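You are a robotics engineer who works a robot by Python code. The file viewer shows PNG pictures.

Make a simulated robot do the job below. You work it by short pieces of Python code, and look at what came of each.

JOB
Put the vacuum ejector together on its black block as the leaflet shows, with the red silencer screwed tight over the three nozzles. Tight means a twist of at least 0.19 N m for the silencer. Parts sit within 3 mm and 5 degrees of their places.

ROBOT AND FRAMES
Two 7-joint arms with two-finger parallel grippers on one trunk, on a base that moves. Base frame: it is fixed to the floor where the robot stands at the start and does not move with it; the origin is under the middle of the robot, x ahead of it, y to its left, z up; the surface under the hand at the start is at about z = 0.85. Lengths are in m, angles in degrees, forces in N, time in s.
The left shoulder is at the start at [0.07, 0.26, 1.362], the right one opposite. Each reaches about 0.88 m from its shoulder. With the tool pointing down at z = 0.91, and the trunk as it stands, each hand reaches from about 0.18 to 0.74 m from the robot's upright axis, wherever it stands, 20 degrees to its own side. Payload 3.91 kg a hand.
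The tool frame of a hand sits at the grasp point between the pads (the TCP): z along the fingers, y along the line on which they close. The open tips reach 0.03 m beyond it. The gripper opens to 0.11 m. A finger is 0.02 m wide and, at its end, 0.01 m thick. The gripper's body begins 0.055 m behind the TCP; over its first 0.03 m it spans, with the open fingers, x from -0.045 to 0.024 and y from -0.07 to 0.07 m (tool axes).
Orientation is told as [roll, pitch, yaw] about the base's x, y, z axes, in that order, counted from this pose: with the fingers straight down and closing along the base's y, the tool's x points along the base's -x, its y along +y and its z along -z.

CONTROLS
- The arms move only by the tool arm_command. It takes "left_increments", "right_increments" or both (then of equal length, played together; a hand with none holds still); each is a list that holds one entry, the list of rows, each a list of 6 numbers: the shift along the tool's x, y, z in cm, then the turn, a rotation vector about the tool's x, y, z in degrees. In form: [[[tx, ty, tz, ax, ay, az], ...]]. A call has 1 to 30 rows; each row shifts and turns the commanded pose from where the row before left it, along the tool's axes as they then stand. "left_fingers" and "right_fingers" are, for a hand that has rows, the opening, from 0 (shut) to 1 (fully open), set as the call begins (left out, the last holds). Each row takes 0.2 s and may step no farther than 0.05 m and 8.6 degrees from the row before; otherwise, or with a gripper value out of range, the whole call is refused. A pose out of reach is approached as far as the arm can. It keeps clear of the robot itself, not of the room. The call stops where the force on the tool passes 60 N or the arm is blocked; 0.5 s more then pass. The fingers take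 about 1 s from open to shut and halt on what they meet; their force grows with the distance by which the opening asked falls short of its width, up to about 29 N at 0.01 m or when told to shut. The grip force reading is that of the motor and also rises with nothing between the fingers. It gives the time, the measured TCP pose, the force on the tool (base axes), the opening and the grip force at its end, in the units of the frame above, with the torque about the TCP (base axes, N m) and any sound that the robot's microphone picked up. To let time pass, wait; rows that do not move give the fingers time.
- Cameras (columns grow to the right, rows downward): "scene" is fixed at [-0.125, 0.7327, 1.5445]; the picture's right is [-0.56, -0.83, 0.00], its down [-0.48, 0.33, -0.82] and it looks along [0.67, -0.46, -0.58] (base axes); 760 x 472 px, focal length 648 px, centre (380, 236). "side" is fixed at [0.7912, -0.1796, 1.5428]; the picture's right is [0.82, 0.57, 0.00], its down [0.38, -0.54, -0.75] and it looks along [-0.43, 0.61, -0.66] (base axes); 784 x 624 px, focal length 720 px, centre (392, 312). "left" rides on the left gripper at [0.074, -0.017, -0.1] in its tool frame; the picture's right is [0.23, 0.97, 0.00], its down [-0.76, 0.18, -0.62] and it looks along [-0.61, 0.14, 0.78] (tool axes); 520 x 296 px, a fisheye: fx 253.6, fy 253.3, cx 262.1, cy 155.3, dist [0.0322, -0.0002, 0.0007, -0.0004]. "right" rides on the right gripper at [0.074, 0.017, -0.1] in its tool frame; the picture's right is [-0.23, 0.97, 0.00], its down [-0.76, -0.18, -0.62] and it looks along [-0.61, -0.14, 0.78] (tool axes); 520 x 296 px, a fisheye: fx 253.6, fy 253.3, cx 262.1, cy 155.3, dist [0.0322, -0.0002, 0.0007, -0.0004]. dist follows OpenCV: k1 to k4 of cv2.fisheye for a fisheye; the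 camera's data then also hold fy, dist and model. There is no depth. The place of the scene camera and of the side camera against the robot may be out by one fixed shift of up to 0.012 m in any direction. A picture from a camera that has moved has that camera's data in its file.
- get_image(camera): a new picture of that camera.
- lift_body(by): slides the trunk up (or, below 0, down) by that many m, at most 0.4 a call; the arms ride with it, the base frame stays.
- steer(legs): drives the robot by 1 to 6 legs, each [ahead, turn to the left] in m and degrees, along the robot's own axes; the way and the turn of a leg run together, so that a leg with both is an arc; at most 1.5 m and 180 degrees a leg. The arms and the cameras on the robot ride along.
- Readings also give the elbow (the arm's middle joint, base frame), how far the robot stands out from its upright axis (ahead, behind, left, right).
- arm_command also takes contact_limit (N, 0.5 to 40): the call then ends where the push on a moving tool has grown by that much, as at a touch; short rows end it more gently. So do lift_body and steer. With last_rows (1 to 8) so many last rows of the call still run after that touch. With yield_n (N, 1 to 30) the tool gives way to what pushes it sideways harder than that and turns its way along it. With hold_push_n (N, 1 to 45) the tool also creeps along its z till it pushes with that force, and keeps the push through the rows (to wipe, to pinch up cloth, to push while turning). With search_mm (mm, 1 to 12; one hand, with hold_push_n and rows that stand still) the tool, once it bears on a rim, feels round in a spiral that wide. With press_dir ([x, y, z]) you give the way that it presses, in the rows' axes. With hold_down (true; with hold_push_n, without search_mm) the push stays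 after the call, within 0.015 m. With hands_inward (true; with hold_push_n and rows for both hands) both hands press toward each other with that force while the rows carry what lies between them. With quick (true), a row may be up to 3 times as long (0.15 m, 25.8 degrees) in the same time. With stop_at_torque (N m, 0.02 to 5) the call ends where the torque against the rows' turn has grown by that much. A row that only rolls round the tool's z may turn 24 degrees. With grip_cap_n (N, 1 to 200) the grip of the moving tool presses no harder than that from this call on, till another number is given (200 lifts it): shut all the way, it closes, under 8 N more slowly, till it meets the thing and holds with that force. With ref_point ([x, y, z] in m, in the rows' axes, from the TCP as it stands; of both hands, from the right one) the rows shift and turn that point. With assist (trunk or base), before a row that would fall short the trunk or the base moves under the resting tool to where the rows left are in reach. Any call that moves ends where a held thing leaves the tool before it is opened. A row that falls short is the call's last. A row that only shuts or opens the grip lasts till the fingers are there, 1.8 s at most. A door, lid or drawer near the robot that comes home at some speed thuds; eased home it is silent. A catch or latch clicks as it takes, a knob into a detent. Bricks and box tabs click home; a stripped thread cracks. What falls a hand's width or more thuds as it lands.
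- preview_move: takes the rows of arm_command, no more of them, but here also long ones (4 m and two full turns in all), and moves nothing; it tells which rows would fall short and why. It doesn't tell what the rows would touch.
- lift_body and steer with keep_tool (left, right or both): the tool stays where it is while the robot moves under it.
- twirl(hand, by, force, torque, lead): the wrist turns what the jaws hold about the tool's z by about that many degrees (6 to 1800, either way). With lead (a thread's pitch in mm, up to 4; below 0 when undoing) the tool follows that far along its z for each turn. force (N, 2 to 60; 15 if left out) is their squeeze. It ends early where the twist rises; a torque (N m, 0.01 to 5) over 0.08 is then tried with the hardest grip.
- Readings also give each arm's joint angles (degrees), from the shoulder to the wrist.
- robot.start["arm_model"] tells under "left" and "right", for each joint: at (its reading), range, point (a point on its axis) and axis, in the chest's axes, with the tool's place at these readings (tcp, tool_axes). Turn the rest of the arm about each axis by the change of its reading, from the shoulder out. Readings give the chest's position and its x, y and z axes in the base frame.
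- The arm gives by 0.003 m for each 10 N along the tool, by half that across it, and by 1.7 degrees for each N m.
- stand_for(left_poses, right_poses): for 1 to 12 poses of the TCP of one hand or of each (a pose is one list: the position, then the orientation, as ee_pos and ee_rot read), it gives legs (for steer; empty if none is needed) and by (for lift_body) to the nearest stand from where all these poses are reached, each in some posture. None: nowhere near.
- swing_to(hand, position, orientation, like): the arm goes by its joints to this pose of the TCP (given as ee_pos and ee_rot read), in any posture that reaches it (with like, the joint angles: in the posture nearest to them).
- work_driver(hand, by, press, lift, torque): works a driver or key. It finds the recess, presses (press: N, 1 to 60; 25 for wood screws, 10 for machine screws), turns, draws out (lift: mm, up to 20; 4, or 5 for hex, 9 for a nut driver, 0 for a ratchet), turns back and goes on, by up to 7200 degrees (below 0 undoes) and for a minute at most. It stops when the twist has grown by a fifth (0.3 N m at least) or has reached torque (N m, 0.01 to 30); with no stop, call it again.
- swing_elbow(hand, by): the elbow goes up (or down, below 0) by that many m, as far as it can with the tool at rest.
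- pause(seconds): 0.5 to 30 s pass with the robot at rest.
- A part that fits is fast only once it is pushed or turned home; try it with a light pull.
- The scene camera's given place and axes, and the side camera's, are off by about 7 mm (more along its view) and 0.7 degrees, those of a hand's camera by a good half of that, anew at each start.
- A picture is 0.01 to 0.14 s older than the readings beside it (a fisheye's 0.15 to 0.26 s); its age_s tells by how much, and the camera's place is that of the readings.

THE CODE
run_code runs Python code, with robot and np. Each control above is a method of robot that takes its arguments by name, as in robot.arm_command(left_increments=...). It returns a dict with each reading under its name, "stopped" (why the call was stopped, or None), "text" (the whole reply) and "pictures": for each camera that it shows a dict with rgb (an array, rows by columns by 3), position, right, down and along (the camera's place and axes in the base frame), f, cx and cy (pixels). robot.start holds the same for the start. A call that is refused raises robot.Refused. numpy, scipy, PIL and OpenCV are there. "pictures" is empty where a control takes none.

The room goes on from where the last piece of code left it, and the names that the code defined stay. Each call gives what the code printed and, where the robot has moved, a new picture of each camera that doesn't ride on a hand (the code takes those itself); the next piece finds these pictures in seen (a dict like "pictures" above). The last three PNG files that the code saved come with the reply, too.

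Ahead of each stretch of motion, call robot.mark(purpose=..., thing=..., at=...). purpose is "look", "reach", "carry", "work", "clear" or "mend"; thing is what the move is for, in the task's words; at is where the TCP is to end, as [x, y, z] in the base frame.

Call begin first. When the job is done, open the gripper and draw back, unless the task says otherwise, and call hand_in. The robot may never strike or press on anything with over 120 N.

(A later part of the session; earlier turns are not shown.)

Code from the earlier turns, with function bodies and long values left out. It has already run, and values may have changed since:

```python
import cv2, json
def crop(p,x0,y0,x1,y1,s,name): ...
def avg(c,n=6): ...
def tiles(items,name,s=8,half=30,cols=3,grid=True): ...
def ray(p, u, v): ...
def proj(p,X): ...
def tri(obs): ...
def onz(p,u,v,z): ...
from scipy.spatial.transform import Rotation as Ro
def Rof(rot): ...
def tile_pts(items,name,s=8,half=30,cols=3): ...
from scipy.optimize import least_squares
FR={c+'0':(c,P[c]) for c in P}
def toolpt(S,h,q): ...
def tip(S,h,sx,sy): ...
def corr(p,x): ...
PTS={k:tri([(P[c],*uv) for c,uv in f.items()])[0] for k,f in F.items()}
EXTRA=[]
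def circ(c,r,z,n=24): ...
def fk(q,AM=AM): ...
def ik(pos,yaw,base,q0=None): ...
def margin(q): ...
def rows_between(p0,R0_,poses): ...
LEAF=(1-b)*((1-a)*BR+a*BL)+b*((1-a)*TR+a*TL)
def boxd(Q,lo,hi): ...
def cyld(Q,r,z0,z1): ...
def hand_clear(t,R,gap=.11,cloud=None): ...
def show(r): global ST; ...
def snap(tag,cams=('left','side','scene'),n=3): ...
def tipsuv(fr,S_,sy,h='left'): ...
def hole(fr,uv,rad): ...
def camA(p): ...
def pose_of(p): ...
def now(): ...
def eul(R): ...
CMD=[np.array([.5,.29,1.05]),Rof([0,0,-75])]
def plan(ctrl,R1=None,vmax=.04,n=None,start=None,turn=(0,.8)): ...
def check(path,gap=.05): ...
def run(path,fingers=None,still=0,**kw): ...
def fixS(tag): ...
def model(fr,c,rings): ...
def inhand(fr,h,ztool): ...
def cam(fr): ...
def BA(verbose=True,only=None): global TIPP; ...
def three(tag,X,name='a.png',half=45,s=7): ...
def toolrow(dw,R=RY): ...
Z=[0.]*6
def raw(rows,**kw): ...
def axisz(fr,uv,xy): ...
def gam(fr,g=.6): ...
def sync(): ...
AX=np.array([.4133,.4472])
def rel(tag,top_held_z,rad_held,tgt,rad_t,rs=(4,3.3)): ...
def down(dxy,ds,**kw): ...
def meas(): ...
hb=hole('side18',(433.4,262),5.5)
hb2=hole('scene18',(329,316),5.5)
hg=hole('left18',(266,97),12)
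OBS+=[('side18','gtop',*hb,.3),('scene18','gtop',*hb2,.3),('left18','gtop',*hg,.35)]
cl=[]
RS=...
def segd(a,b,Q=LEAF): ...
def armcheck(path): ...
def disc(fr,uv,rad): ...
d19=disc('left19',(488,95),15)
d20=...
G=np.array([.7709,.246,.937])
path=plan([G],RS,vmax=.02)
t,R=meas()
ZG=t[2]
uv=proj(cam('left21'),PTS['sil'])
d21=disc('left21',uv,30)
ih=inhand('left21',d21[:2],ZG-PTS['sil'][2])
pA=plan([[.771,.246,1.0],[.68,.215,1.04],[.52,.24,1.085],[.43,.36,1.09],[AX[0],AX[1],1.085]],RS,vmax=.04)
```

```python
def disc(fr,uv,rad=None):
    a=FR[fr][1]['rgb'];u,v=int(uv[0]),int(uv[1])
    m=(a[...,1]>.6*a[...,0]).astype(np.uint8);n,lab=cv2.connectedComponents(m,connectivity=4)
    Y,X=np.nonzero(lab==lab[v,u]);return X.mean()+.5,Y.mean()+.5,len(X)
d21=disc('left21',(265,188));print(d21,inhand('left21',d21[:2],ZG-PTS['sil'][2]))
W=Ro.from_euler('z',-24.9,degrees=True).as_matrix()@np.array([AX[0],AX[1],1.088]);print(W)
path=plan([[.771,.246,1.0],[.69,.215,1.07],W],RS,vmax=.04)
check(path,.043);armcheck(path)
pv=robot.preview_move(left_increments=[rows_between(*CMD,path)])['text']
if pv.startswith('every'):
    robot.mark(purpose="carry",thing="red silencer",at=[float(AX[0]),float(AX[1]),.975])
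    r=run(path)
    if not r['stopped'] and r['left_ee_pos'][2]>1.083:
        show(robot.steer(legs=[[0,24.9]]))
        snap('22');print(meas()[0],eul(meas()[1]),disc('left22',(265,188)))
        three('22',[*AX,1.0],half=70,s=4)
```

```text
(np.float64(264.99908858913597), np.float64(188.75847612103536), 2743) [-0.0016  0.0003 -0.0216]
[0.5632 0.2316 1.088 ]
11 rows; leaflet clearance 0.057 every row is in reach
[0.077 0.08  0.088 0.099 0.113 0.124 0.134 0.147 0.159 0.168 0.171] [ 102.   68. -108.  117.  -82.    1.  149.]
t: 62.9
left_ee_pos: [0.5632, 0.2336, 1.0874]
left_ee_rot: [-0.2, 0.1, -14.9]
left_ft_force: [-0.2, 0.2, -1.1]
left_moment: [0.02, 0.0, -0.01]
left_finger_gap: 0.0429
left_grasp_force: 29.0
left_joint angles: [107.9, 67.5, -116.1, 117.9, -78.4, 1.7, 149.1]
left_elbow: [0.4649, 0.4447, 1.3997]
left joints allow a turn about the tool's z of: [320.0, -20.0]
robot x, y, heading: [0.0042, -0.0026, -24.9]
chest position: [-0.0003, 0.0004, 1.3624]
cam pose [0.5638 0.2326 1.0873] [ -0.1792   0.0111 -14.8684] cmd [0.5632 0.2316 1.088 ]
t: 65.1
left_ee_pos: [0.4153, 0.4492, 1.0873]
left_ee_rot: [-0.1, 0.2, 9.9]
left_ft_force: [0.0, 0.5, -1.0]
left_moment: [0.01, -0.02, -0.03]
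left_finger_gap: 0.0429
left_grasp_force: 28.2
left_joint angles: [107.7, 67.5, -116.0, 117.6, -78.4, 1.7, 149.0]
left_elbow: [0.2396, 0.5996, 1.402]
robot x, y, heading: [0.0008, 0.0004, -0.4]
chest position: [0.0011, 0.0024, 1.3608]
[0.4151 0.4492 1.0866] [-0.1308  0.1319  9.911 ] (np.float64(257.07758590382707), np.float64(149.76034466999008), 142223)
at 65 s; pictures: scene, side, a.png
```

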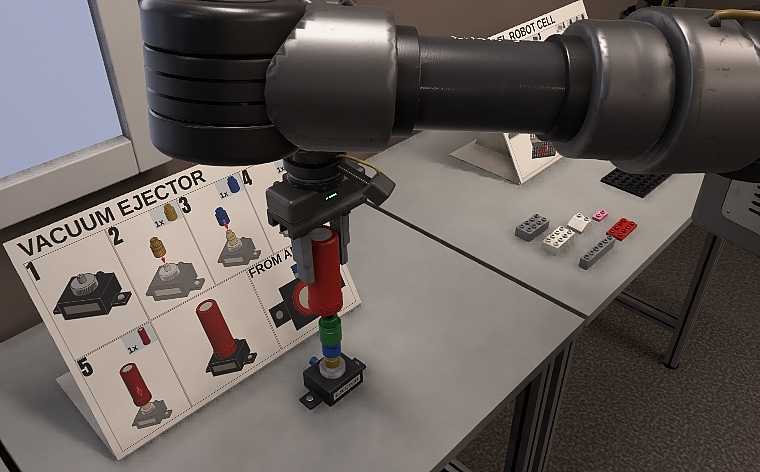

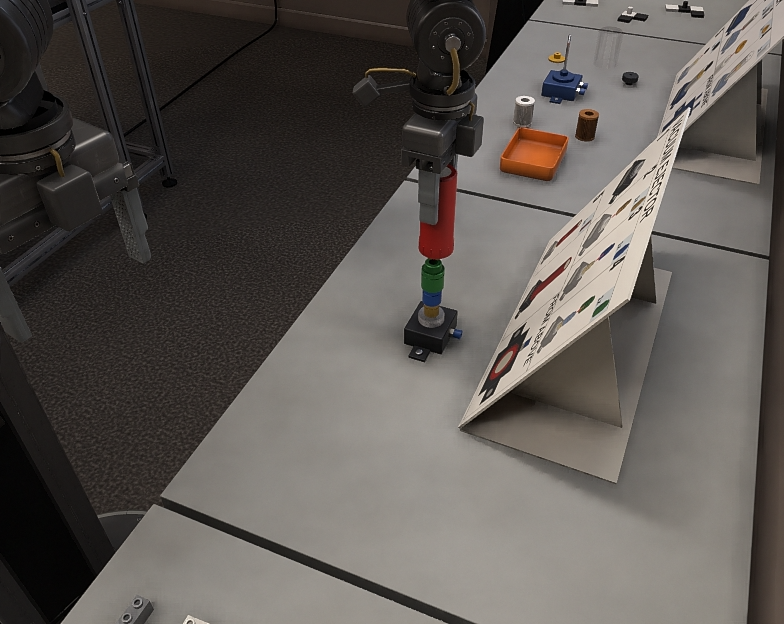

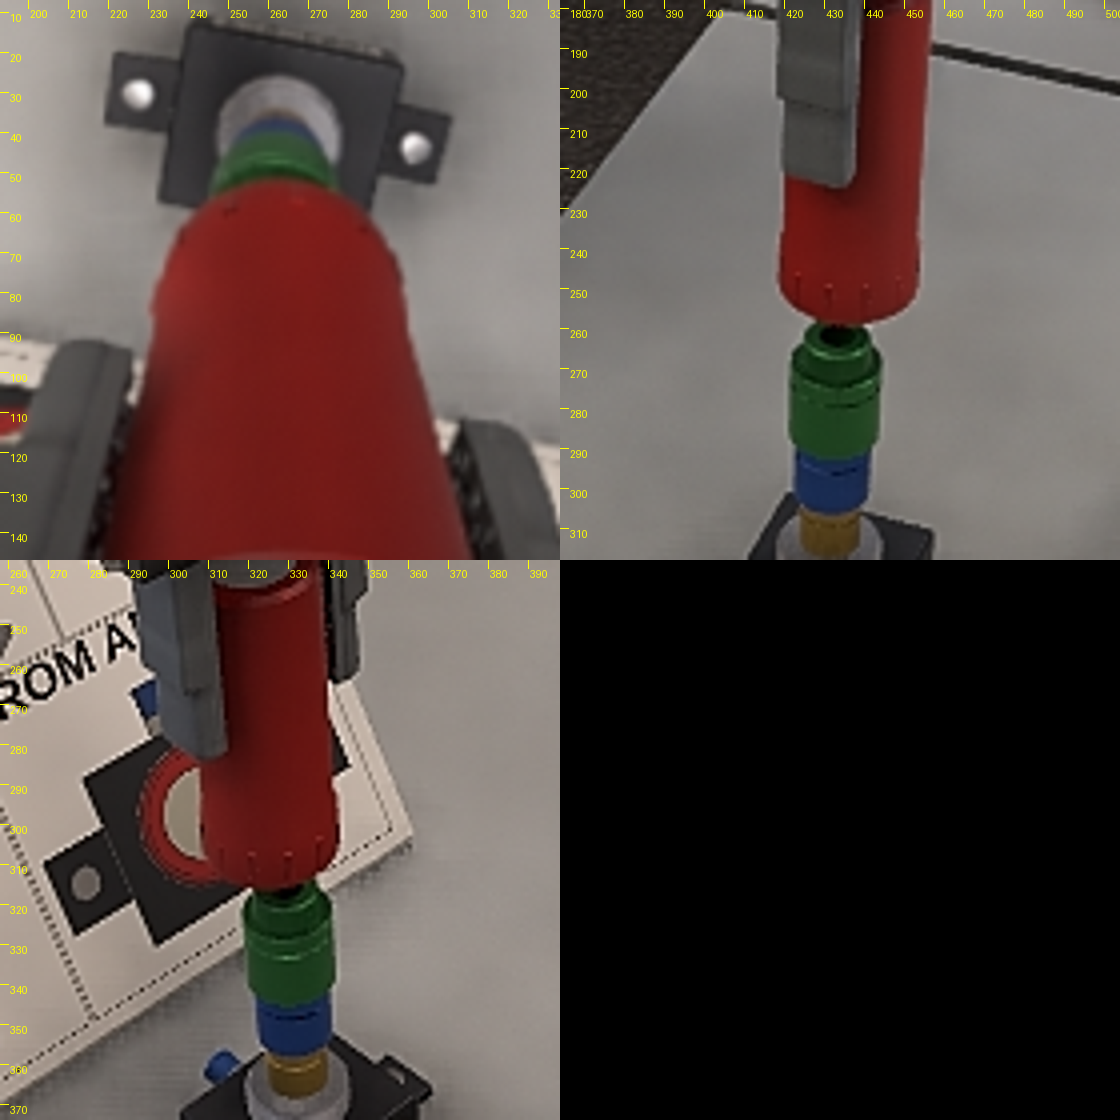

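```python
OBS+=[('side14','btop',*hole('side14',(432.8,279.5),4),.3),('scene14','btop',*hole('scene14',(330,333),4),.3),('left20','sil',*d20[:2],.6)]
EXTRA.append(lambda p:np.r_[(p['gtop'][:2]-p['spigot'][:2])/.0008,(p['btop'][:2]-p['spigot'][:2])/.0005])
BA()
def edges(fr,v,u0,half,f):
    a=FR[fr][1]['rgb'][v,u0-half:u0+half];s=f(a);c=half
    inside=np.median(s[c-4:c+4]);res=[]
    for sg in (-1,1):
        out=np.median(s[:2]) if sg<0 else np.median(s[-2:]);th=(inside+out)/2
        i=0 if sg<0 else 2*half-1
        while (s[i]-th)*(inside-th)<0: i-=sg
        res.append(u0-half+i+.5+sg*(s[i]-th)/(s[i]-s[i+sg]))
    return res
def axis_from(rows):
    A=[];b=[]
    for fr,v,u0,half,f in rows:
        e=edges(fr,v,u0,half,f);o,d1=ray(cam(fr),e[0],v+.5);_,d2=ray(cam(fr),e[1],v+.5)
        d=d1[:2]/np.linalg.norm(d1[:2])+d2[:2]/np.linalg.norm(d2[:2]);d/=np.linalg.norm(d);n=np.array([-d[1],d[0]])
        A.append(n);b.append(n@o[:2]);print(fr,v,np.round(e,1),end='; ')
    print();return np.linalg.lstsq(np.array(A),np.array(b),rcond=None)[0]
fg=lambda a:a[:,1];fr_=lambda a:a[:,0];fb=lambda a:a[:,2]
sa=axis_from([('side22',v,436,22,fg) for v in (232,242,245)]+[('scene22',v,325,20,fg) for v in (296,299,302)])
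ga=axis_from([('side22',v,433,16,fr_) for v in (276,280,284)]+[('scene22',v,330,15,fr_) for v in (335,337)])
ba=axis_from([('side22',v,431,17,fg) for v in (315,317)]+[('scene22',v,332,17,fg) for v in (367,369)])
print('silencer',sa,'green',ga,'boss',ba)
t,R=meas();print('by readings',t+R@[-.0016,.0003,.088],AX)
```

```text
cost 49.793076238510324 244 120 tip [0.0096 0.0297 0.0008]
scene [  0.8965   0.313  -20.3948] [-0.4556 -0.0867  0.4109]
side [-5.5974 -2.2177 -1.8848] [-0.2851  0.0343  0.5534]
left [-0.8014 -1.3335 11.7134] [-0.1319 -0.0975  0.1189]
right [-2.687   0.7642 -2.3738] [-0.2015  0.2731  0.5229]
left0 [-0.5  0.1 -0.4] [0.06 0.11 0.05]
left1 [-0.4 -0.1 -0.4] [ 0.04 -0.13 -0.04]
left14 [ 0.9 -0.3  0.3] [-0.06  0.05  0.01]
left18 [-0.8  1.3 -0.7] [ 0.15 -0.01 -0.  ]
left2 [-0.2  0.4 -0.5] [ 0.04 -0.01  0.05]
left20 [-0.   0.2 -0. ] [0.   0.01 0.  ]
left3 [-0.3 -0.3  0.8] [-0.02 -0.02 -0.03]
left5 [ 0.6 -0.8  0.4] [-0.17 -0.02 -0.03]
left9 [ 0.8 -0.2  0.3] [-0.05  0.04  0.01]
blue [0.4827 0.2139 0.8851] [0.4 0.4 1. ]
brass [0.5615 0.2721 0.8807] [0.5 0.5 1. ]
brass2 [0.5602 0.1958 0.8807] [0.5 0.5 1. ]
btop [0.4127 0.4466 0.9489] [0.5 0.5 1. ]
green [0.3341 0.3297 0.8894] [0.5 0.5 1. ]
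gtop [0.4136 0.4454 0.9793] [0.4 0.5 1. ]
held5 [0.414  0.4458 0.9602] [0.4 0.5 1. ]
sil [0.7704 0.2457 0.9595] [0.6 0.6 1.3]
spigot [0.4129 0.4469 0.8998] [0.4 0.4 1.1]
  big scene0 spigot [0.0297 0.7377]
  big left5 spigot [-0.2702  0.7208]
  big scene5 tip [ 0.3339 -1.4039]
side22 232 [420.  453.4]; side22 242 [418.9 453.8]; side22 245 [418.9 453.9]; scene22 296 [308.2 342.8]; scene22 299 [308.2 342.7]; scene22 302 [308.1 343. ]; 
side22 276 [421.5 443.8]; side22 280 [421.5 443.8]; side22 284 [421.3 443.7]; scene22 335 [320.2 341.8]; scene22 337 [320.2 341.9]; 
side22 315 [417.8 445.2]; side22 317 [417.8 444.7]; scene22 367 [318.8 346. ]; scene22 369 [319.7 345.1]; 
silencer [0.4149 0.4486] green [0.4136 0.4451] boss [0.4129 0.4469]
by readings [0.4164 0.4495 0.9986] [0.4133 0.4472]
at 65 s; pictures: none, as the robot has not moved
```

```python
sync()
r=down([-.0022,-.0021],list(np.arange(1,21)*.0049),contact_limit=3)
snap('23');three('23',[*AX,.92],half=55,s=5)
t,R=meas();print(t,eul(R))
uvs=proj(cam('side23'),[*AX,t[2]-.080]);uvc=proj(cam('scene23'),[*AX,t[2]-.080]);print(uvs,uvc)
```

```text
t: 69.4
left_ee_pos: [0.4131, 0.4461, 0.9894]
left_ee_rot: [-0.1, 0.2, 9.9]
left_ft_force: [0.3, -0.2, -0.6]
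left_moment: [-0.03, 0.0, 0.02]
left_finger_gap: 0.0429
left_grasp_force: 28.9
left_joint angles: [95.2, 64.5, -121.8, 111.8, -63.7, -7.5, 145.0]
left_elbow: [0.2602, 0.5889, 1.3621]
left joints allow a turn about the tool's z of: [320.0, -20.0]
robot x, y, heading: [0.0008, 0.0004, -0.4]
chest position: [0.001, 0.0004, 1.362]
cam pose [0.4109 0.446  0.9898] [-0.1789  0.107   9.9086] cmd [0.4129 0.4471 0.9886]
[0.412  0.446  0.9896] [-0.1395  0.1535  9.9043]
[432.2777 302.1872] [331.091  353.9586]
at 69 s; pictures: scene, side, a.png
```

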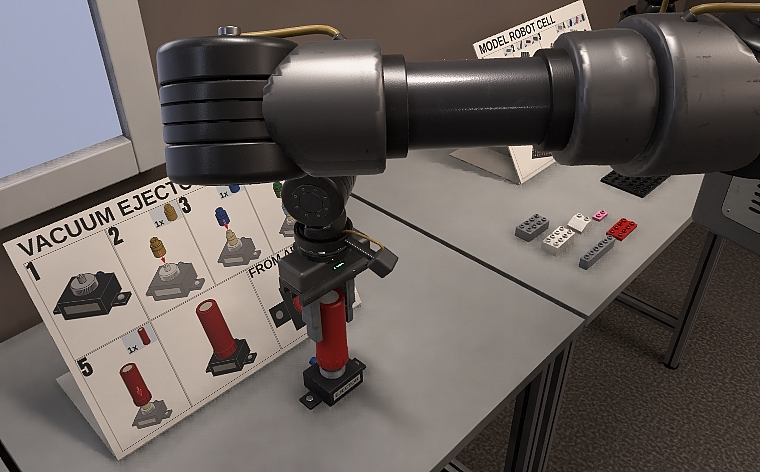

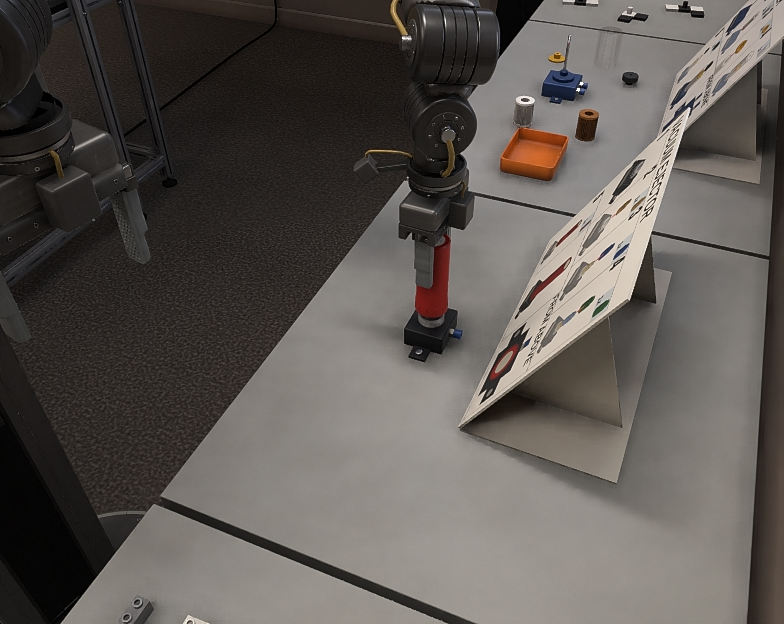

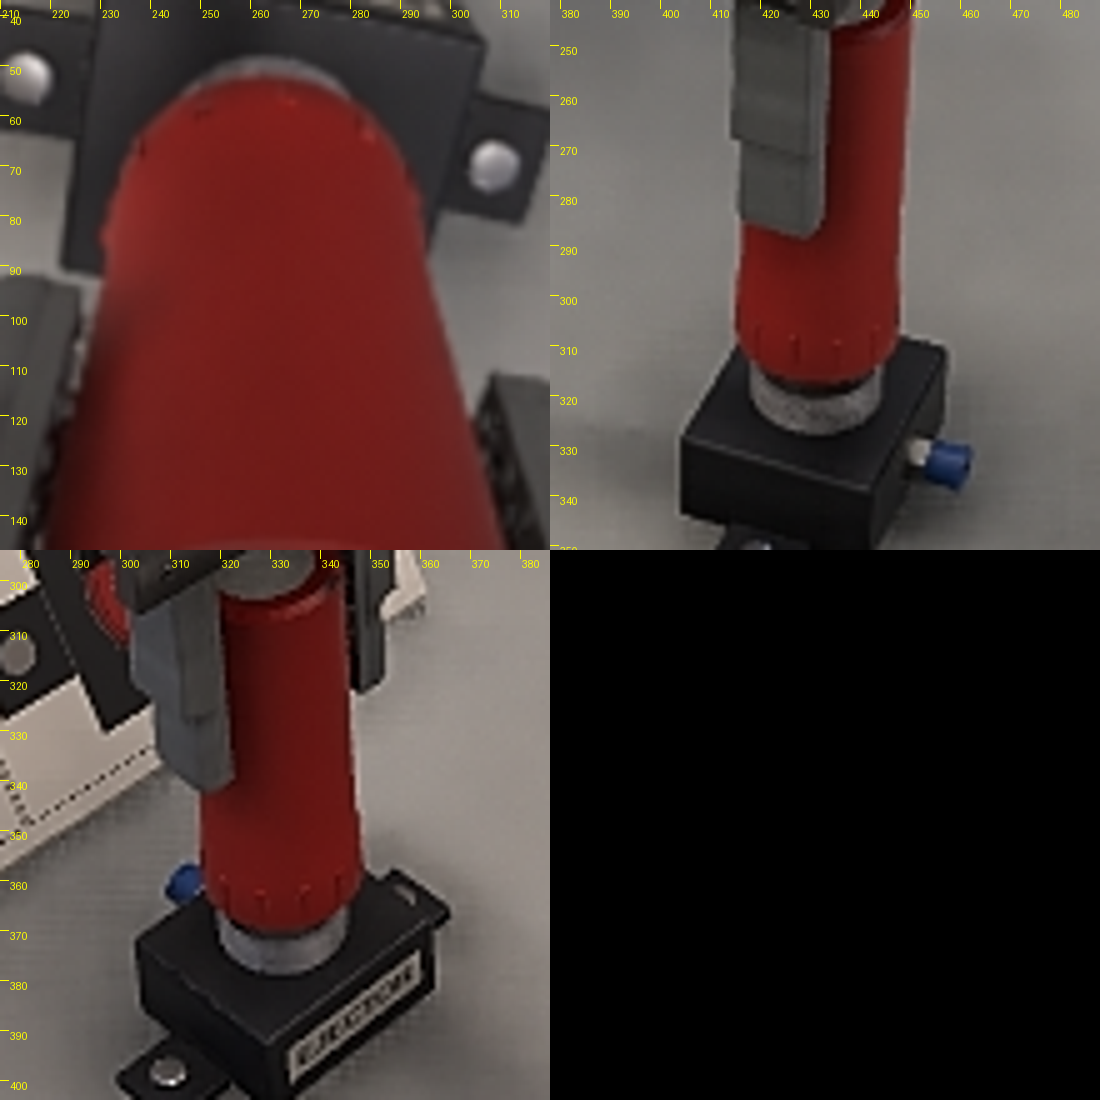

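```python
sa=axis_from([('side23',v,432,21,fg) for v in (293,301,304)]+[('scene23',v,332,21,fg) for v in (346,350,353)])
print(sa,ba,ba-sa)
dx=np.clip(ba-sa,-.002,.002)*.85
r=down(dx,[.003,.006,.008,.010,.012,.0135,.015,.0165,.018,.0195,.021,.0225,.024,.0255],contact_limit=4)
snap('24');three('24',[*AX,.91],half=45,s=6)
t,R=meas();print(t,eul(R),'bottom',t[2]-.088)
print(axis_from([('side24',v,432,21,fg) for v in (299,301,304)]+[('scene24',v,332,21,fg) for v in (352,353)]))
```

```text
side23 293 [416.1 447.5]; side23 301 [415.2 447.8]; side23 304 [415.1 447.9]; scene23 346 [316.1 347.7]; scene23 350 [316.2 347.9]; scene23 353 [316.2 348.1]; 
[0.4132 0.4453] [0.4129 0.4469] [-0.0003  0.0016]
t: 71.8
left_ee_pos: [0.4123, 0.4473, 0.975]
left_ee_rot: [0.0, 0.1, 9.9]
left_ft_force: [-0.5, -1.2, 0.5]
left_moment: [0.03, 0.05, -0.02]
left_finger_gap: 0.0428
left_grasp_force: 28.6
left_joint angles: [92.7, 63.9, -121.8, 110.1, -61.6, -8.6, 143.9]
left_elbow: [0.2622, 0.5899, 1.3517]
right_ee_pos: [0.312, 0.0467, 1.1872]
right_ee_rot: [0.0, 0.1, -0.2]
right_ft_force: [0.1, -0.1, -0.8]
right_moment: [-0.02, 0.02, 0.0]
right_finger_gap: 0.1099
right_grasp_force: 0.1
right_joint angles: [117.2, -10.0, -95.5, 120.4, -67.1, 17.9, -137.3]
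right_elbow: [0.3966, -0.1673, 1.5239]
left joints allow a turn about the tool's z of: [320.0, -30.0]
trunk travel left (down, up): [-0.872, 0.068]
robot x, y, heading: [0.0008, 0.0004, -0.4]
stands out: [0.481, 0.284, 0.667, 0.326]
chest position: [0.0007, 0.0001, 1.362]
chest axes: [[1.0, -0.0042, -0.0001], [0.0042, 1.0, -0.0001], [0.0001, 0.0001, 1.0]]
stopped in row 9 (left hand): the force on the tool changed by as much as was asked; the commanded pose now lies on the row's line, as far along as the tool got
cam pose [0.411  0.4462 0.9743] [-0.0177 -0.0121  9.8334] cmd [0.4126 0.4485 0.9631]
[0.4117 0.4468 0.9747] [-0.0089  0.0439  9.8667] bottom 0.8866551361192291
side24 299 [416.4 447.5]; side24 301 [416.4 447.5]; side24 304 [416.2 447. ]; scene24 352 [316.1 346.9]; scene24 353 [316.1 346.9]; 
[0.4129 0.4466]
at 72 s; pictures: scene, side, a.png
```

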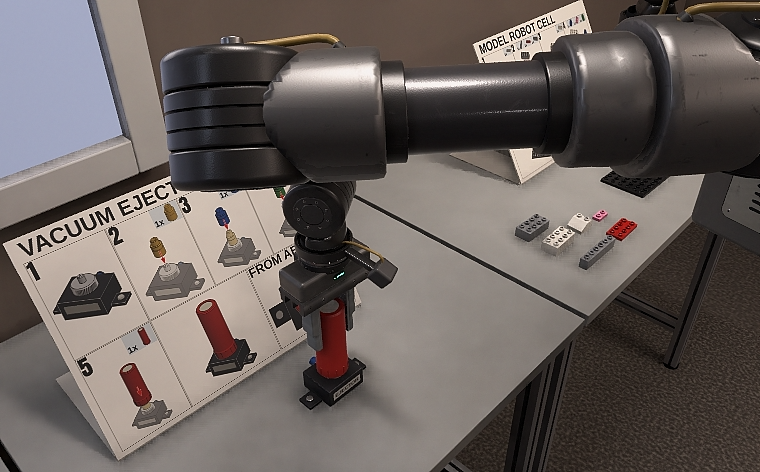

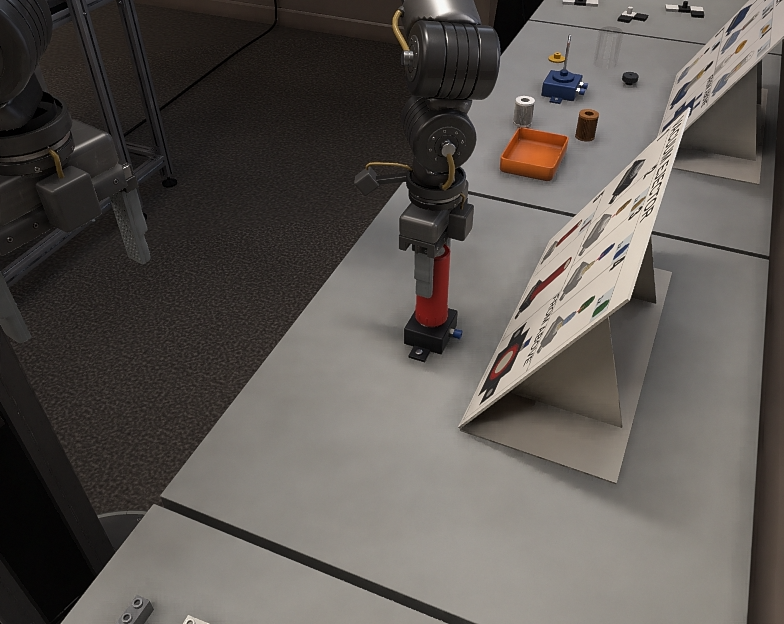

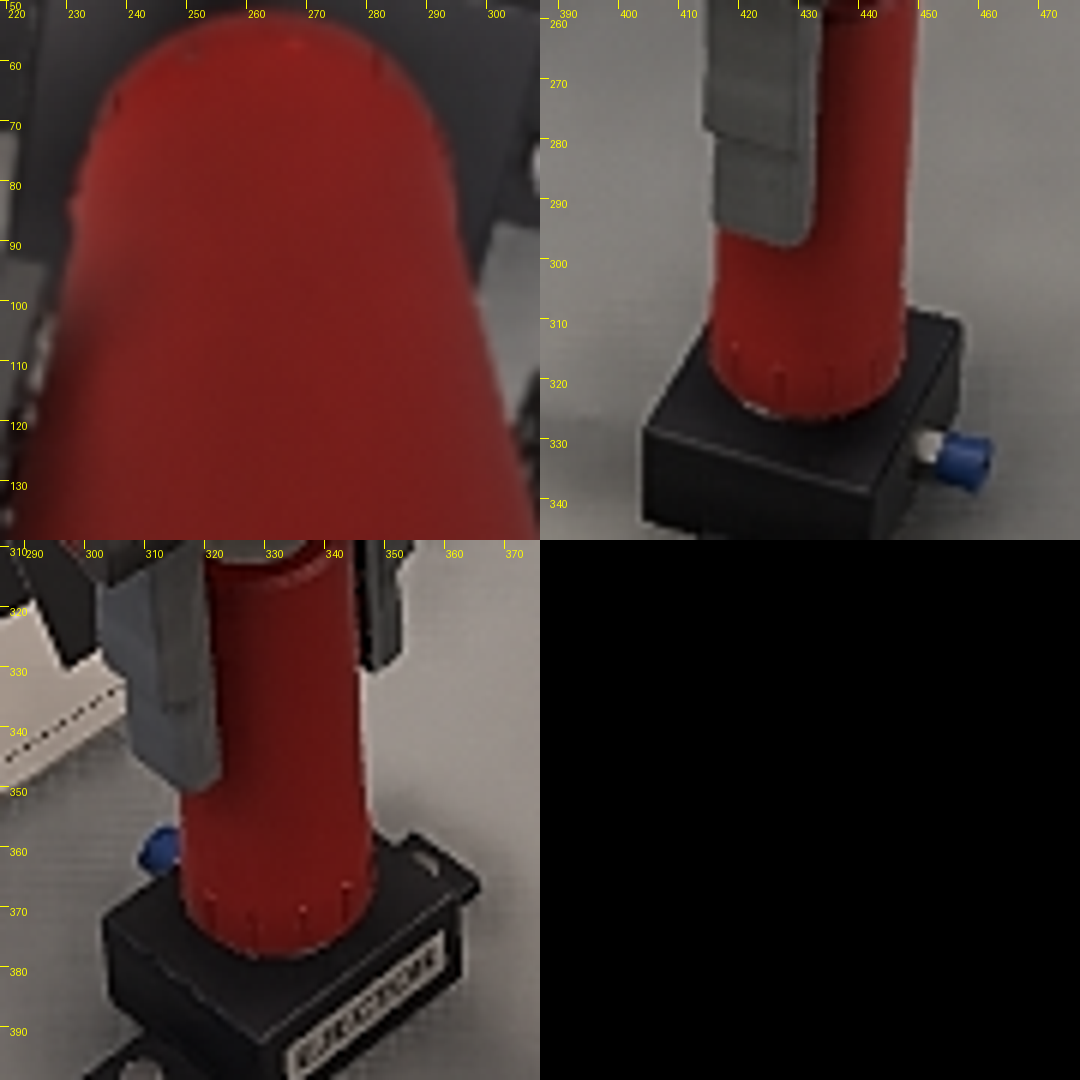

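```python
a=FR['left21'][1]['rgb'];m=(a[...,1]>.6*a[...,0]).astype(np.uint8);n,lab=cv2.connectedComponents(m,connectivity=4)
cn=cv2.findContours((lab==lab[188,265]).astype(np.uint8),cv2.RETR_EXTERNAL,cv2.CHAIN_APPROX_NONE)[0][0][:,0]+.5
Q=np.array([inhand('left21',c,-.0216)[:2] for c in cn]);s=least_squares(lambda x:np.hypot(*(Q-x[:2]).T)-x[2],[0,0,.014]);print('disc in hand',s.x,s.fun.std())
t,R=meas();s24=dict(ST);s24['left_ee_pos']=t;s24['left_ee_rot']=eul(R)
def fing(fr,sy): return proj(cam(fr),np.array([toolpt(s24,'left',[x,sy*(.0214+.0008+y),.0297]) for x in(-.0096,.0096) for y in (0,.009)]))
def cylr(fr,c): return model(fr,c,[(.0218,.93)])
tile_pts([(gam('side24',.8),431,290,np.vstack([fing('side24',-1),cylr('side24',[.4129,.4466])])),(gam('scene24',.8),330,338,np.vstack([fing('scene24',-1),fing('scene24',1),cylr('scene24',[.4129,.4466])]))],'a.png',s=12,half=28,cols=2)
tt,RR=pose_of(FR['left24'][1]);c=tt+RR@[s.x[0],s.x[1],0]
tile_pts([(gam('left24',.8),264,140,model('left24',c,[(.0218,tt[2]+.0186),(.0218,tt[2]-.03),(.0228,tt[2]-.088)]))],'b.png',s=5,half=100,cols=1)
```

```text
disc in hand [-0.0029  0.0007  0.0137] 0.0003253326504503379
at 72 s; pictures: a.png, b.png
```

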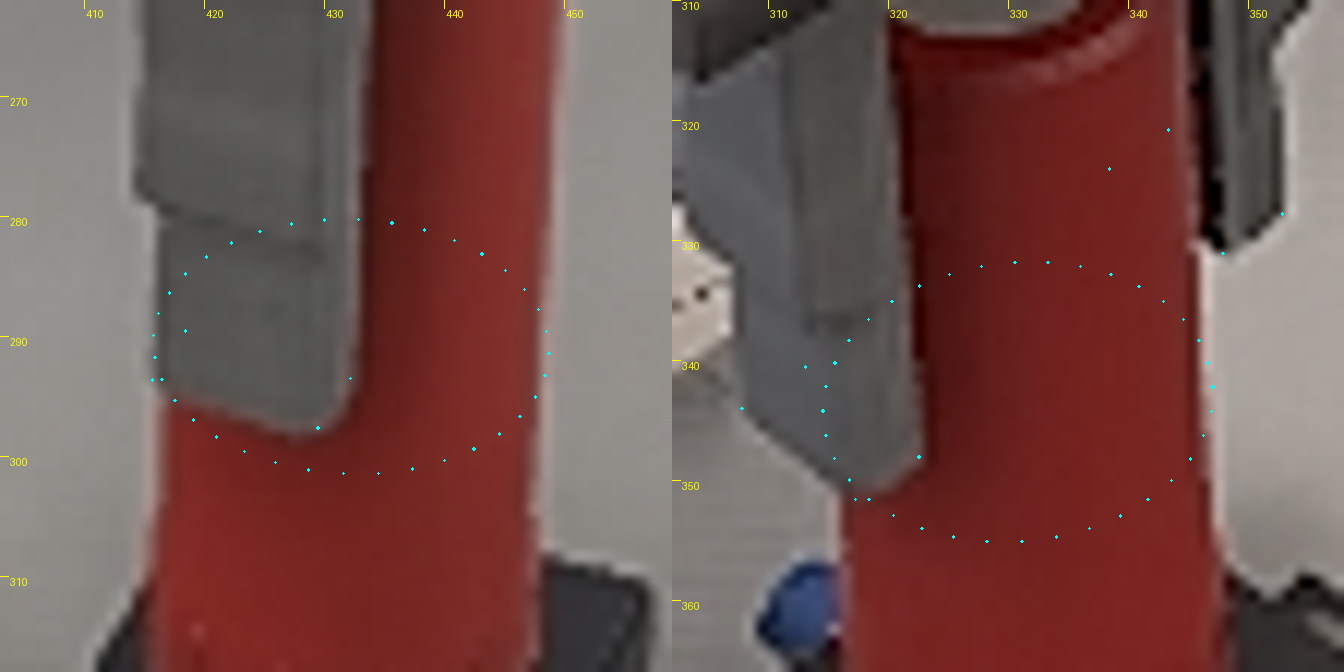

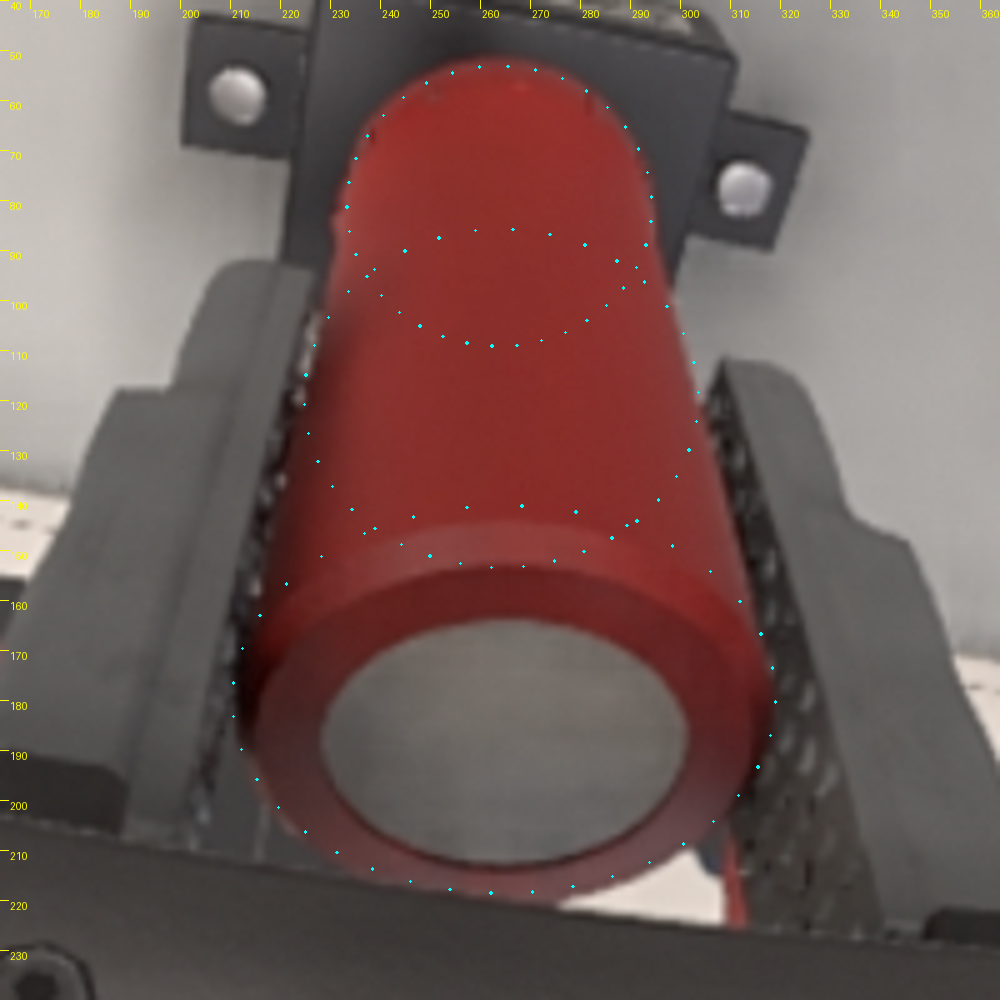

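```python
robot.mark(purpose="work",thing="red silencer",at=[.413,.447,.968])
print(min(hand_clear(t,Rof([0,0,y]),.052).min() for y in range(0,360,10)))
kw=dict(hold_push_n=5,stop_at_torque=.16,ref_point=[-.0015,0,0])
try:
    r=raw([[0,0,0,0,0,12.]]*25,**kw)
except robot.Refused as e:
    print(e);r=raw([[0,0,0,0,0,8.5]]*30,**kw)
snap('25');three('25',[*AX,.91],half=45,s=6)
t,R=meas();print(t,eul(R),'bottom',t[2]-.088)
```

```text
0.08016425261057754
t: 77.2
left_ee_pos: [0.4122, 0.4452, 0.9729]
left_ee_rot: [-0.1, -0.2, 69.9]
left_ft_force: [0.3, 0.4, 7.0]
left_moment: [0.01, 0.03, 0.03]
left_finger_gap: 0.0428
left_grasp_force: 28.5
left_joint angles: [96.7, 62.2, -128.6, 110.2, -57.9, -7.9, -155.3]
left_elbow: [0.2694, 0.5805, 1.3649]
left joints allow a turn about the tool's z of: [20.0, -330.0]
robot x, y, heading: [0.0008, 0.0004, -0.4]
chest position: [-0.0007, 0.0005, 1.3613]
cam pose [0.4123 0.445  0.9734] [ 0.0024 -0.0648 69.675 ]
[0.4123 0.4451 0.9731] [-0.0487 -0.1324 69.7875] bottom 0.8851420604361515
at 77 s; pictures: scene, side, a.png
```

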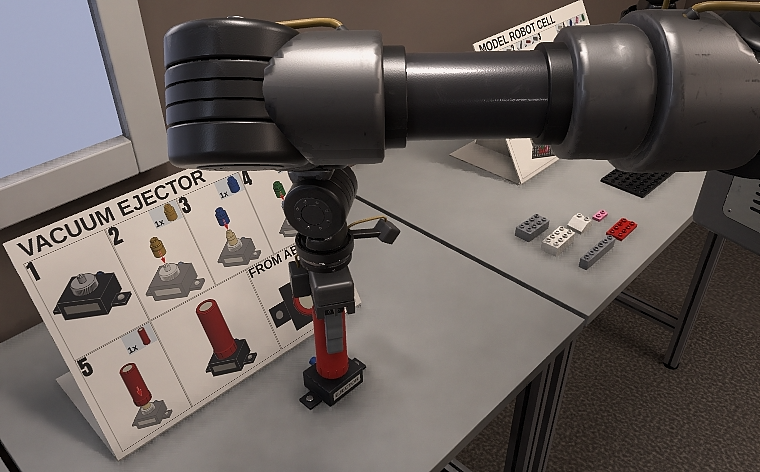

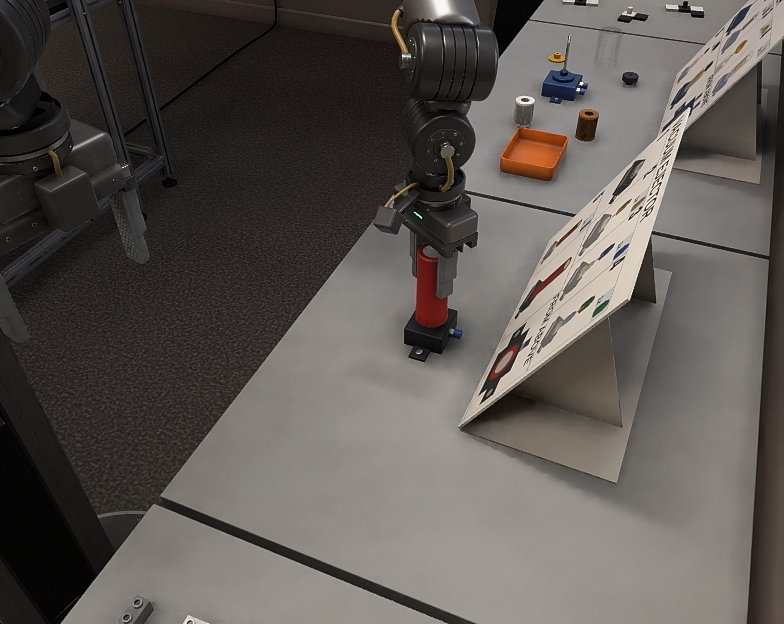

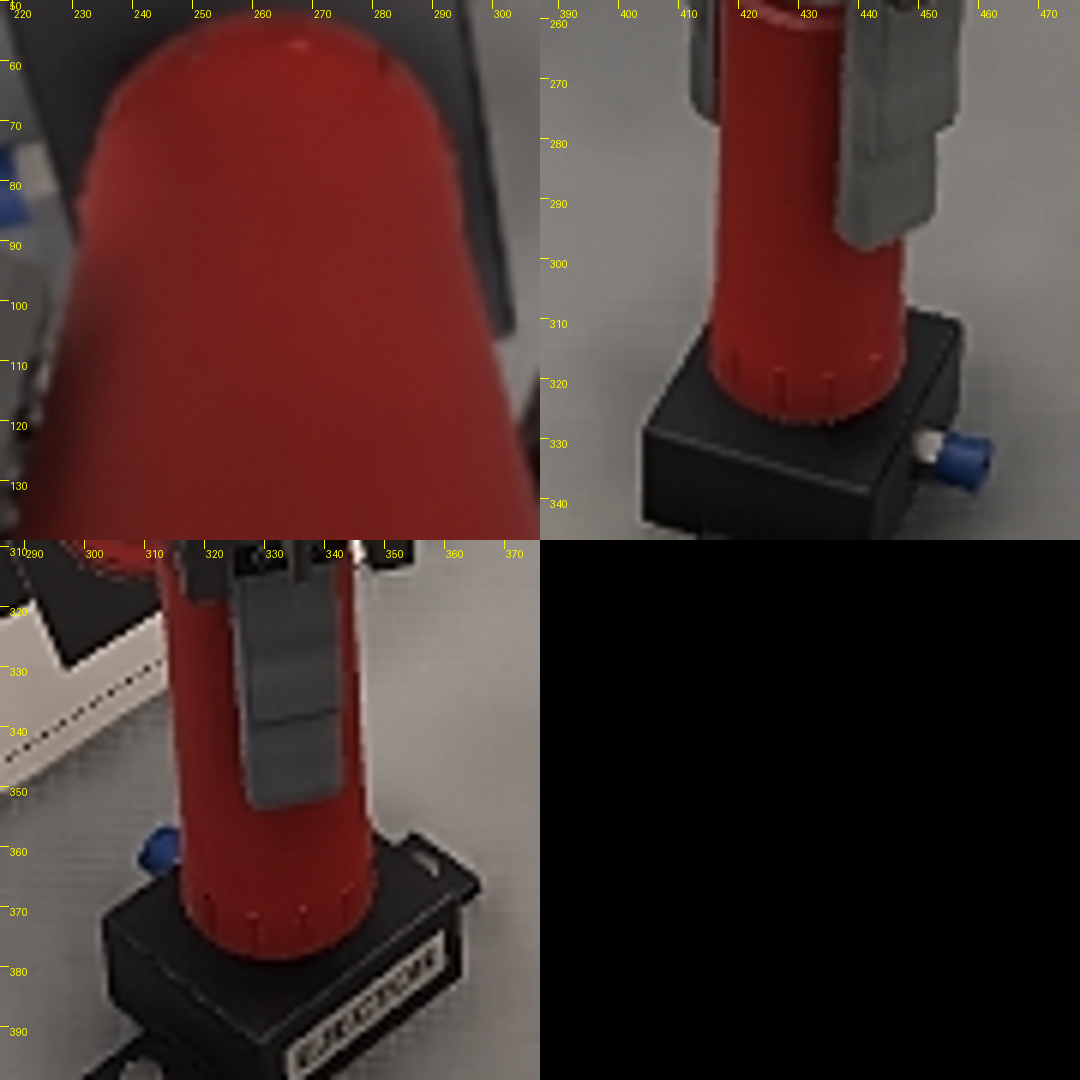

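```python
def bottomv(tag):
    out=[]
    for c,u0,v0 in (('side',431,328),('scene',332,379)):
        a=FR[c+tag][1]['rgb'][v0-6:v0+10,u0-4:u0+5];s=(a[...,0]-a[...,1]).mean(1);s=(s-s[-2:].mean())/(s[:2].mean()-s[-2:].mean())
        out.append(v0-6+s.sum())
    return np.array(out)
print(bottomv('24'),bottomv('25'))
r=raw([Z,[-.15,0,0,0,0,-8.]]+[[0,0,0,0,0,-23.5]]*12+[[0,0,0,0,0,-10.]],left_fingers=.49)
snap('26',('side','scene'));print(bottomv('26'),meas()[0])
if not r['stopped']:
    r=raw([Z],left_fingers=0,grip_cap_n=9)
    r=raw([[0,0,0,0,0,12.]]*25,hold_push_n=3,stop_at_torque=.13)
    snap('27');three('27',[*AX,.91],half=45,s=6);print(bottomv('27'),meas()[0])
```

```text
[326.4299 377.7606] [326.9558 378.4633]
t: 81.3
left_ee_pos: [0.4128, 0.4466, 0.9699]
left_ee_rot: [0.0, 0.0, 10.3]
left_ft_force: [0.0, 0.2, 0.7]
left_moment: [0.01, 0.02, 0.0]
left_finger_gap: 0.0536
left_grasp_force: 0.0
left_joint angles: [82.4, 65.7, -106.6, 109.3, -68.6, -10.6, 142.6]
left_elbow: [0.2504, 0.5931, 1.3273]
left joints allow a turn about the tool's z of: [320.0, -30.0]
robot x, y, heading: [0.0008, 0.0004, -0.4]
chest position: [-0.0005, 0.0005, 1.3596]
cam pose [0.4128 0.4475 0.9696] [-0.0297 -0.0165 10.1776]
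[326.9558 378.4434] [0.4128 0.4471 0.9698]
t: 82.7
left_ee_pos: [0.4127, 0.4463, 0.9699]
left_ee_rot: [0.0, 0.0, 9.8]
left_ft_force: [-0.5, -2.5, 0.0]
left_mean force: [-0.32, -0.62, 0.11]
left_moment: [0.03, 0.03, -0.01]
left_finger_gap: 0.0431
left_grasp_force: 8.7
left_joint angles: [82.4, 65.7, -106.5, 109.3, -68.7, -10.5, 142.2]
left_elbow: [0.2548, 0.5934, 1.3258]
left joints allow a turn about the tool's z of: [320.0, -30.0]
robot x, y, heading: [0.0008, 0.0004, -0.4]
chest position: [-0.0004, 0.0006, 1.3596]
cam pose [0.4136 0.4466 0.9705] [-0.0492  0.012   9.7026]
t: 88.2
left_ee_pos: [0.4133, 0.4464, 0.9685]
left_ee_rot: [0.0, 0.1, 69.8]
left_ft_force: [2.1, -1.3, 2.8]
left_moment: [0.05, -0.02, 0.07]
left_finger_gap: 0.0431
left_grasp_force: 9.3
left_joint angles: [85.1, 65.3, -110.8, 109.3, -66.5, -10.1, -157.7]
left_elbow: [0.2553, 0.5909, 1.3309]
left joints allow a turn about the tool's z of: [10.0, -330.0]
robot x, y, heading: [0.0008, 0.0004, -0.4]
chest position: [-0.001, -0.0, 1.3591]
cam pose [0.4121 0.4457 0.9669] [-0.0117  0.0743 69.6646]
[327.6064 379.0312] [0.4127 0.446  0.9677]
at 88 s; pictures: scene, side, a.png
```

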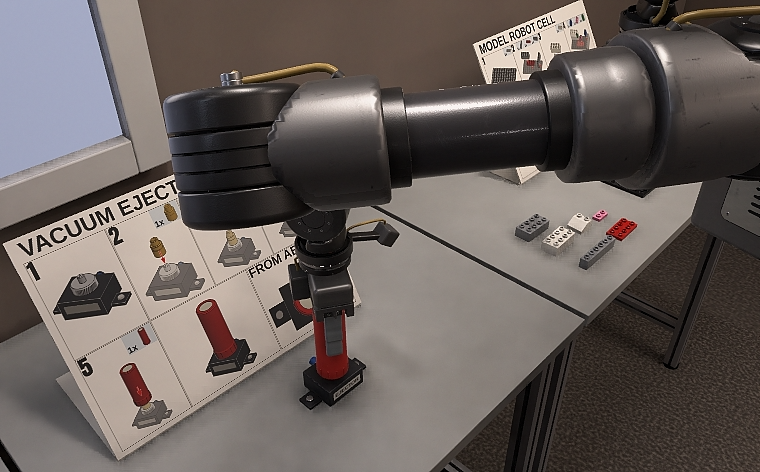

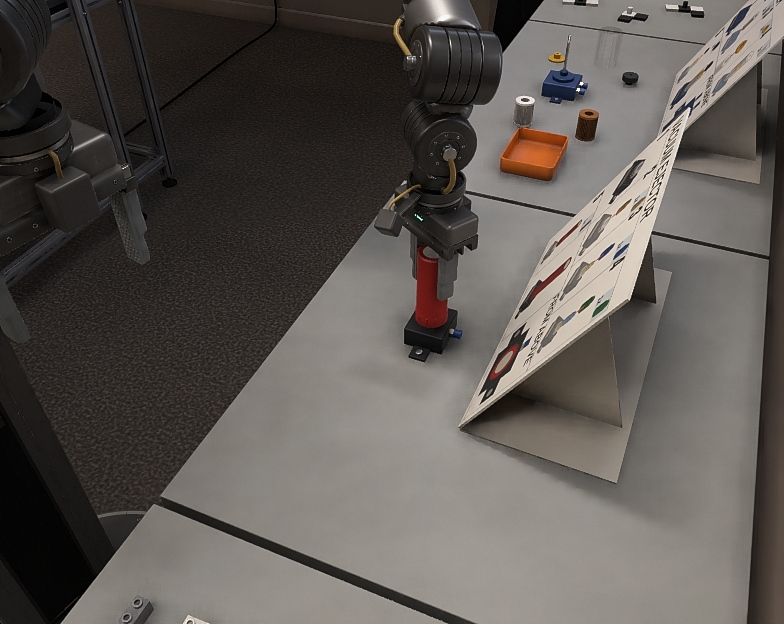

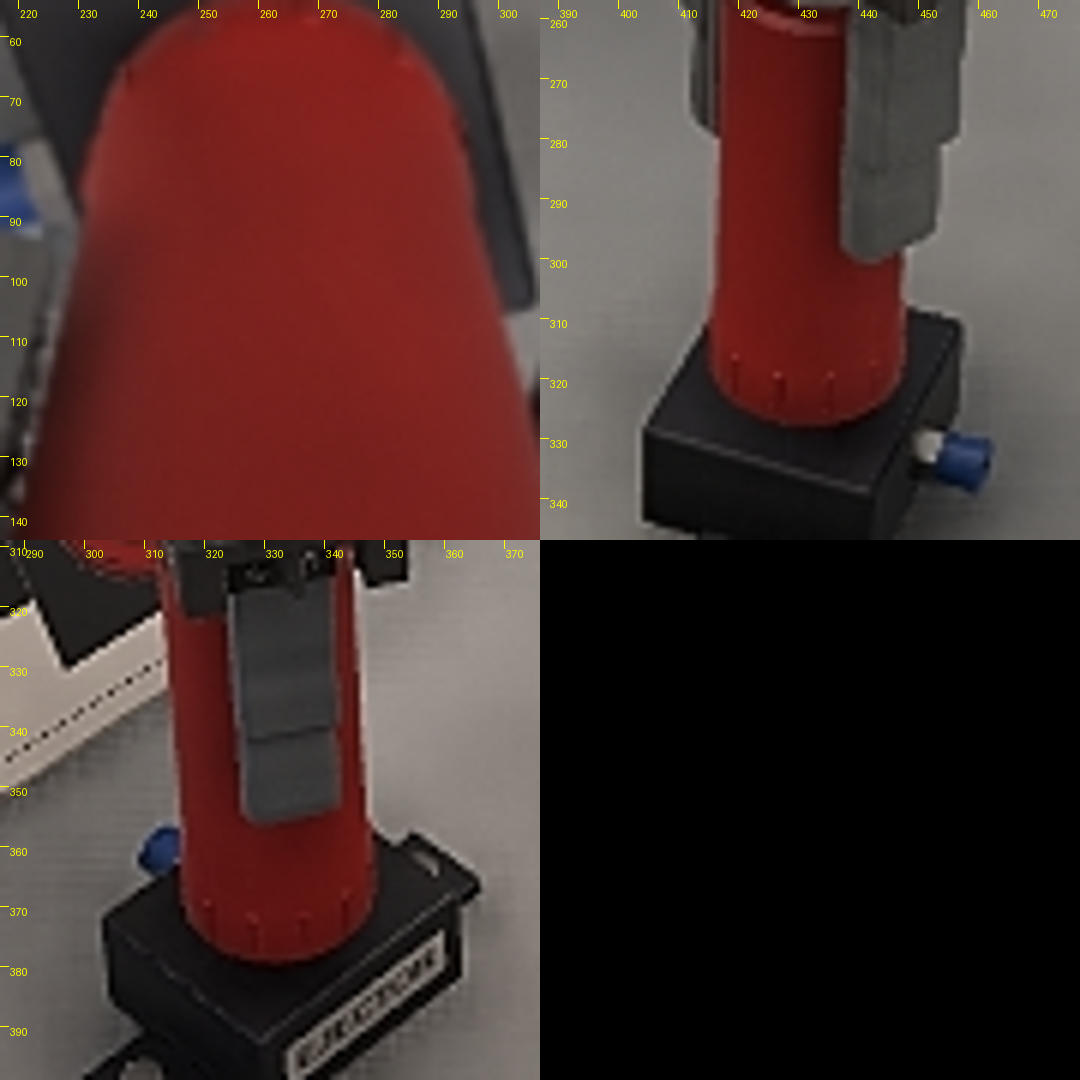

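```python
K=28
def stroke():
    global K
    r=robot.arm_command(left_increments=[[Z,[0,0,0,0,0,-8.]]+[[0,0,0,0,0,-23.5]]*12+[[0,0,0,0,0,-10.]]],left_fingers=.49)
    if r['stopped']: return show(r)
    r=robot.arm_command(left_increments=[[Z]],left_fingers=0,grip_cap_n=9);print('grip',r['left_ft_force'],r['left_moment'])
    r=raw([[0,0,0,0,0,12.]]*25,hold_push_n=3,stop_at_torque=.13)
    snap(str(K));print(bottomv(str(K)));K+=1
    return r
prev=bottomv('27')
for i in range(2):
    r=stroke();b=bottomv(str(K-1))
    if r['stopped'] or r['left_moment'][2]>.11 or (b-prev).mean()<.35: break
    prev=b
three(str(K-1),[*AX,.91],half=45,s=6)
```

```text
grip [0.2, -2.7, 1.5] [0.1, 0.0, 0.02]
t: 99.0
left_ee_pos: [0.4133, 0.4471, 0.9655]
left_ee_rot: [0.0, 0.0, 69.7]
left_ft_force: [1.3, -1.7, 0.6]
left_moment: [0.03, 0.01, 0.03]
left_finger_gap: 0.043
left_grasp_force: 7.8
left_joint angles: [76.0, 65.9, -98.9, 108.2, -70.9, -12.1, -159.4]
left_elbow: [0.2474, 0.5928, 1.312]
left joints allow a turn about the tool's z of: [10.0, -330.0]
robot x, y, heading: [0.0008, 0.0004, -0.4]
chest position: [0.0007, -0.0008, 1.3625]
cam pose [0.4136 0.4453 0.966 ] [-0.04    0.0275 69.6273]
[327.9608 379.4267]
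grip [-0.4, -3.0, -0.1] [0.01, -0.01, 0.02]
t: 109.6
left_ee_pos: [0.4119, 0.446, 0.9646]
left_ee_rot: [-0.2, 0.0, 69.8]
left_ft_force: [2.1, -4.0, 2.9]
left_moment: [0.01, 0.0, 0.01]
left_finger_gap: 0.0433
left_grasp_force: 7.8
left_joint angles: [70.9, 66.1, -92.2, 107.5, -73.2, -13.0, -160.2]
left_elbow: [0.2449, 0.5944, 1.3031]
left joints allow a turn about the tool's z of: [10.0, -330.0]
robot x, y, heading: [0.0008, 0.0004, -0.4]
chest position: [-0.0005, -0.001, 1.3625]
cam pose [0.4133 0.4468 0.9658] [-0.1165  0.0261 69.8839]
[328.4764 379.8962]
at 110 s; pictures: scene, side, a.png
```

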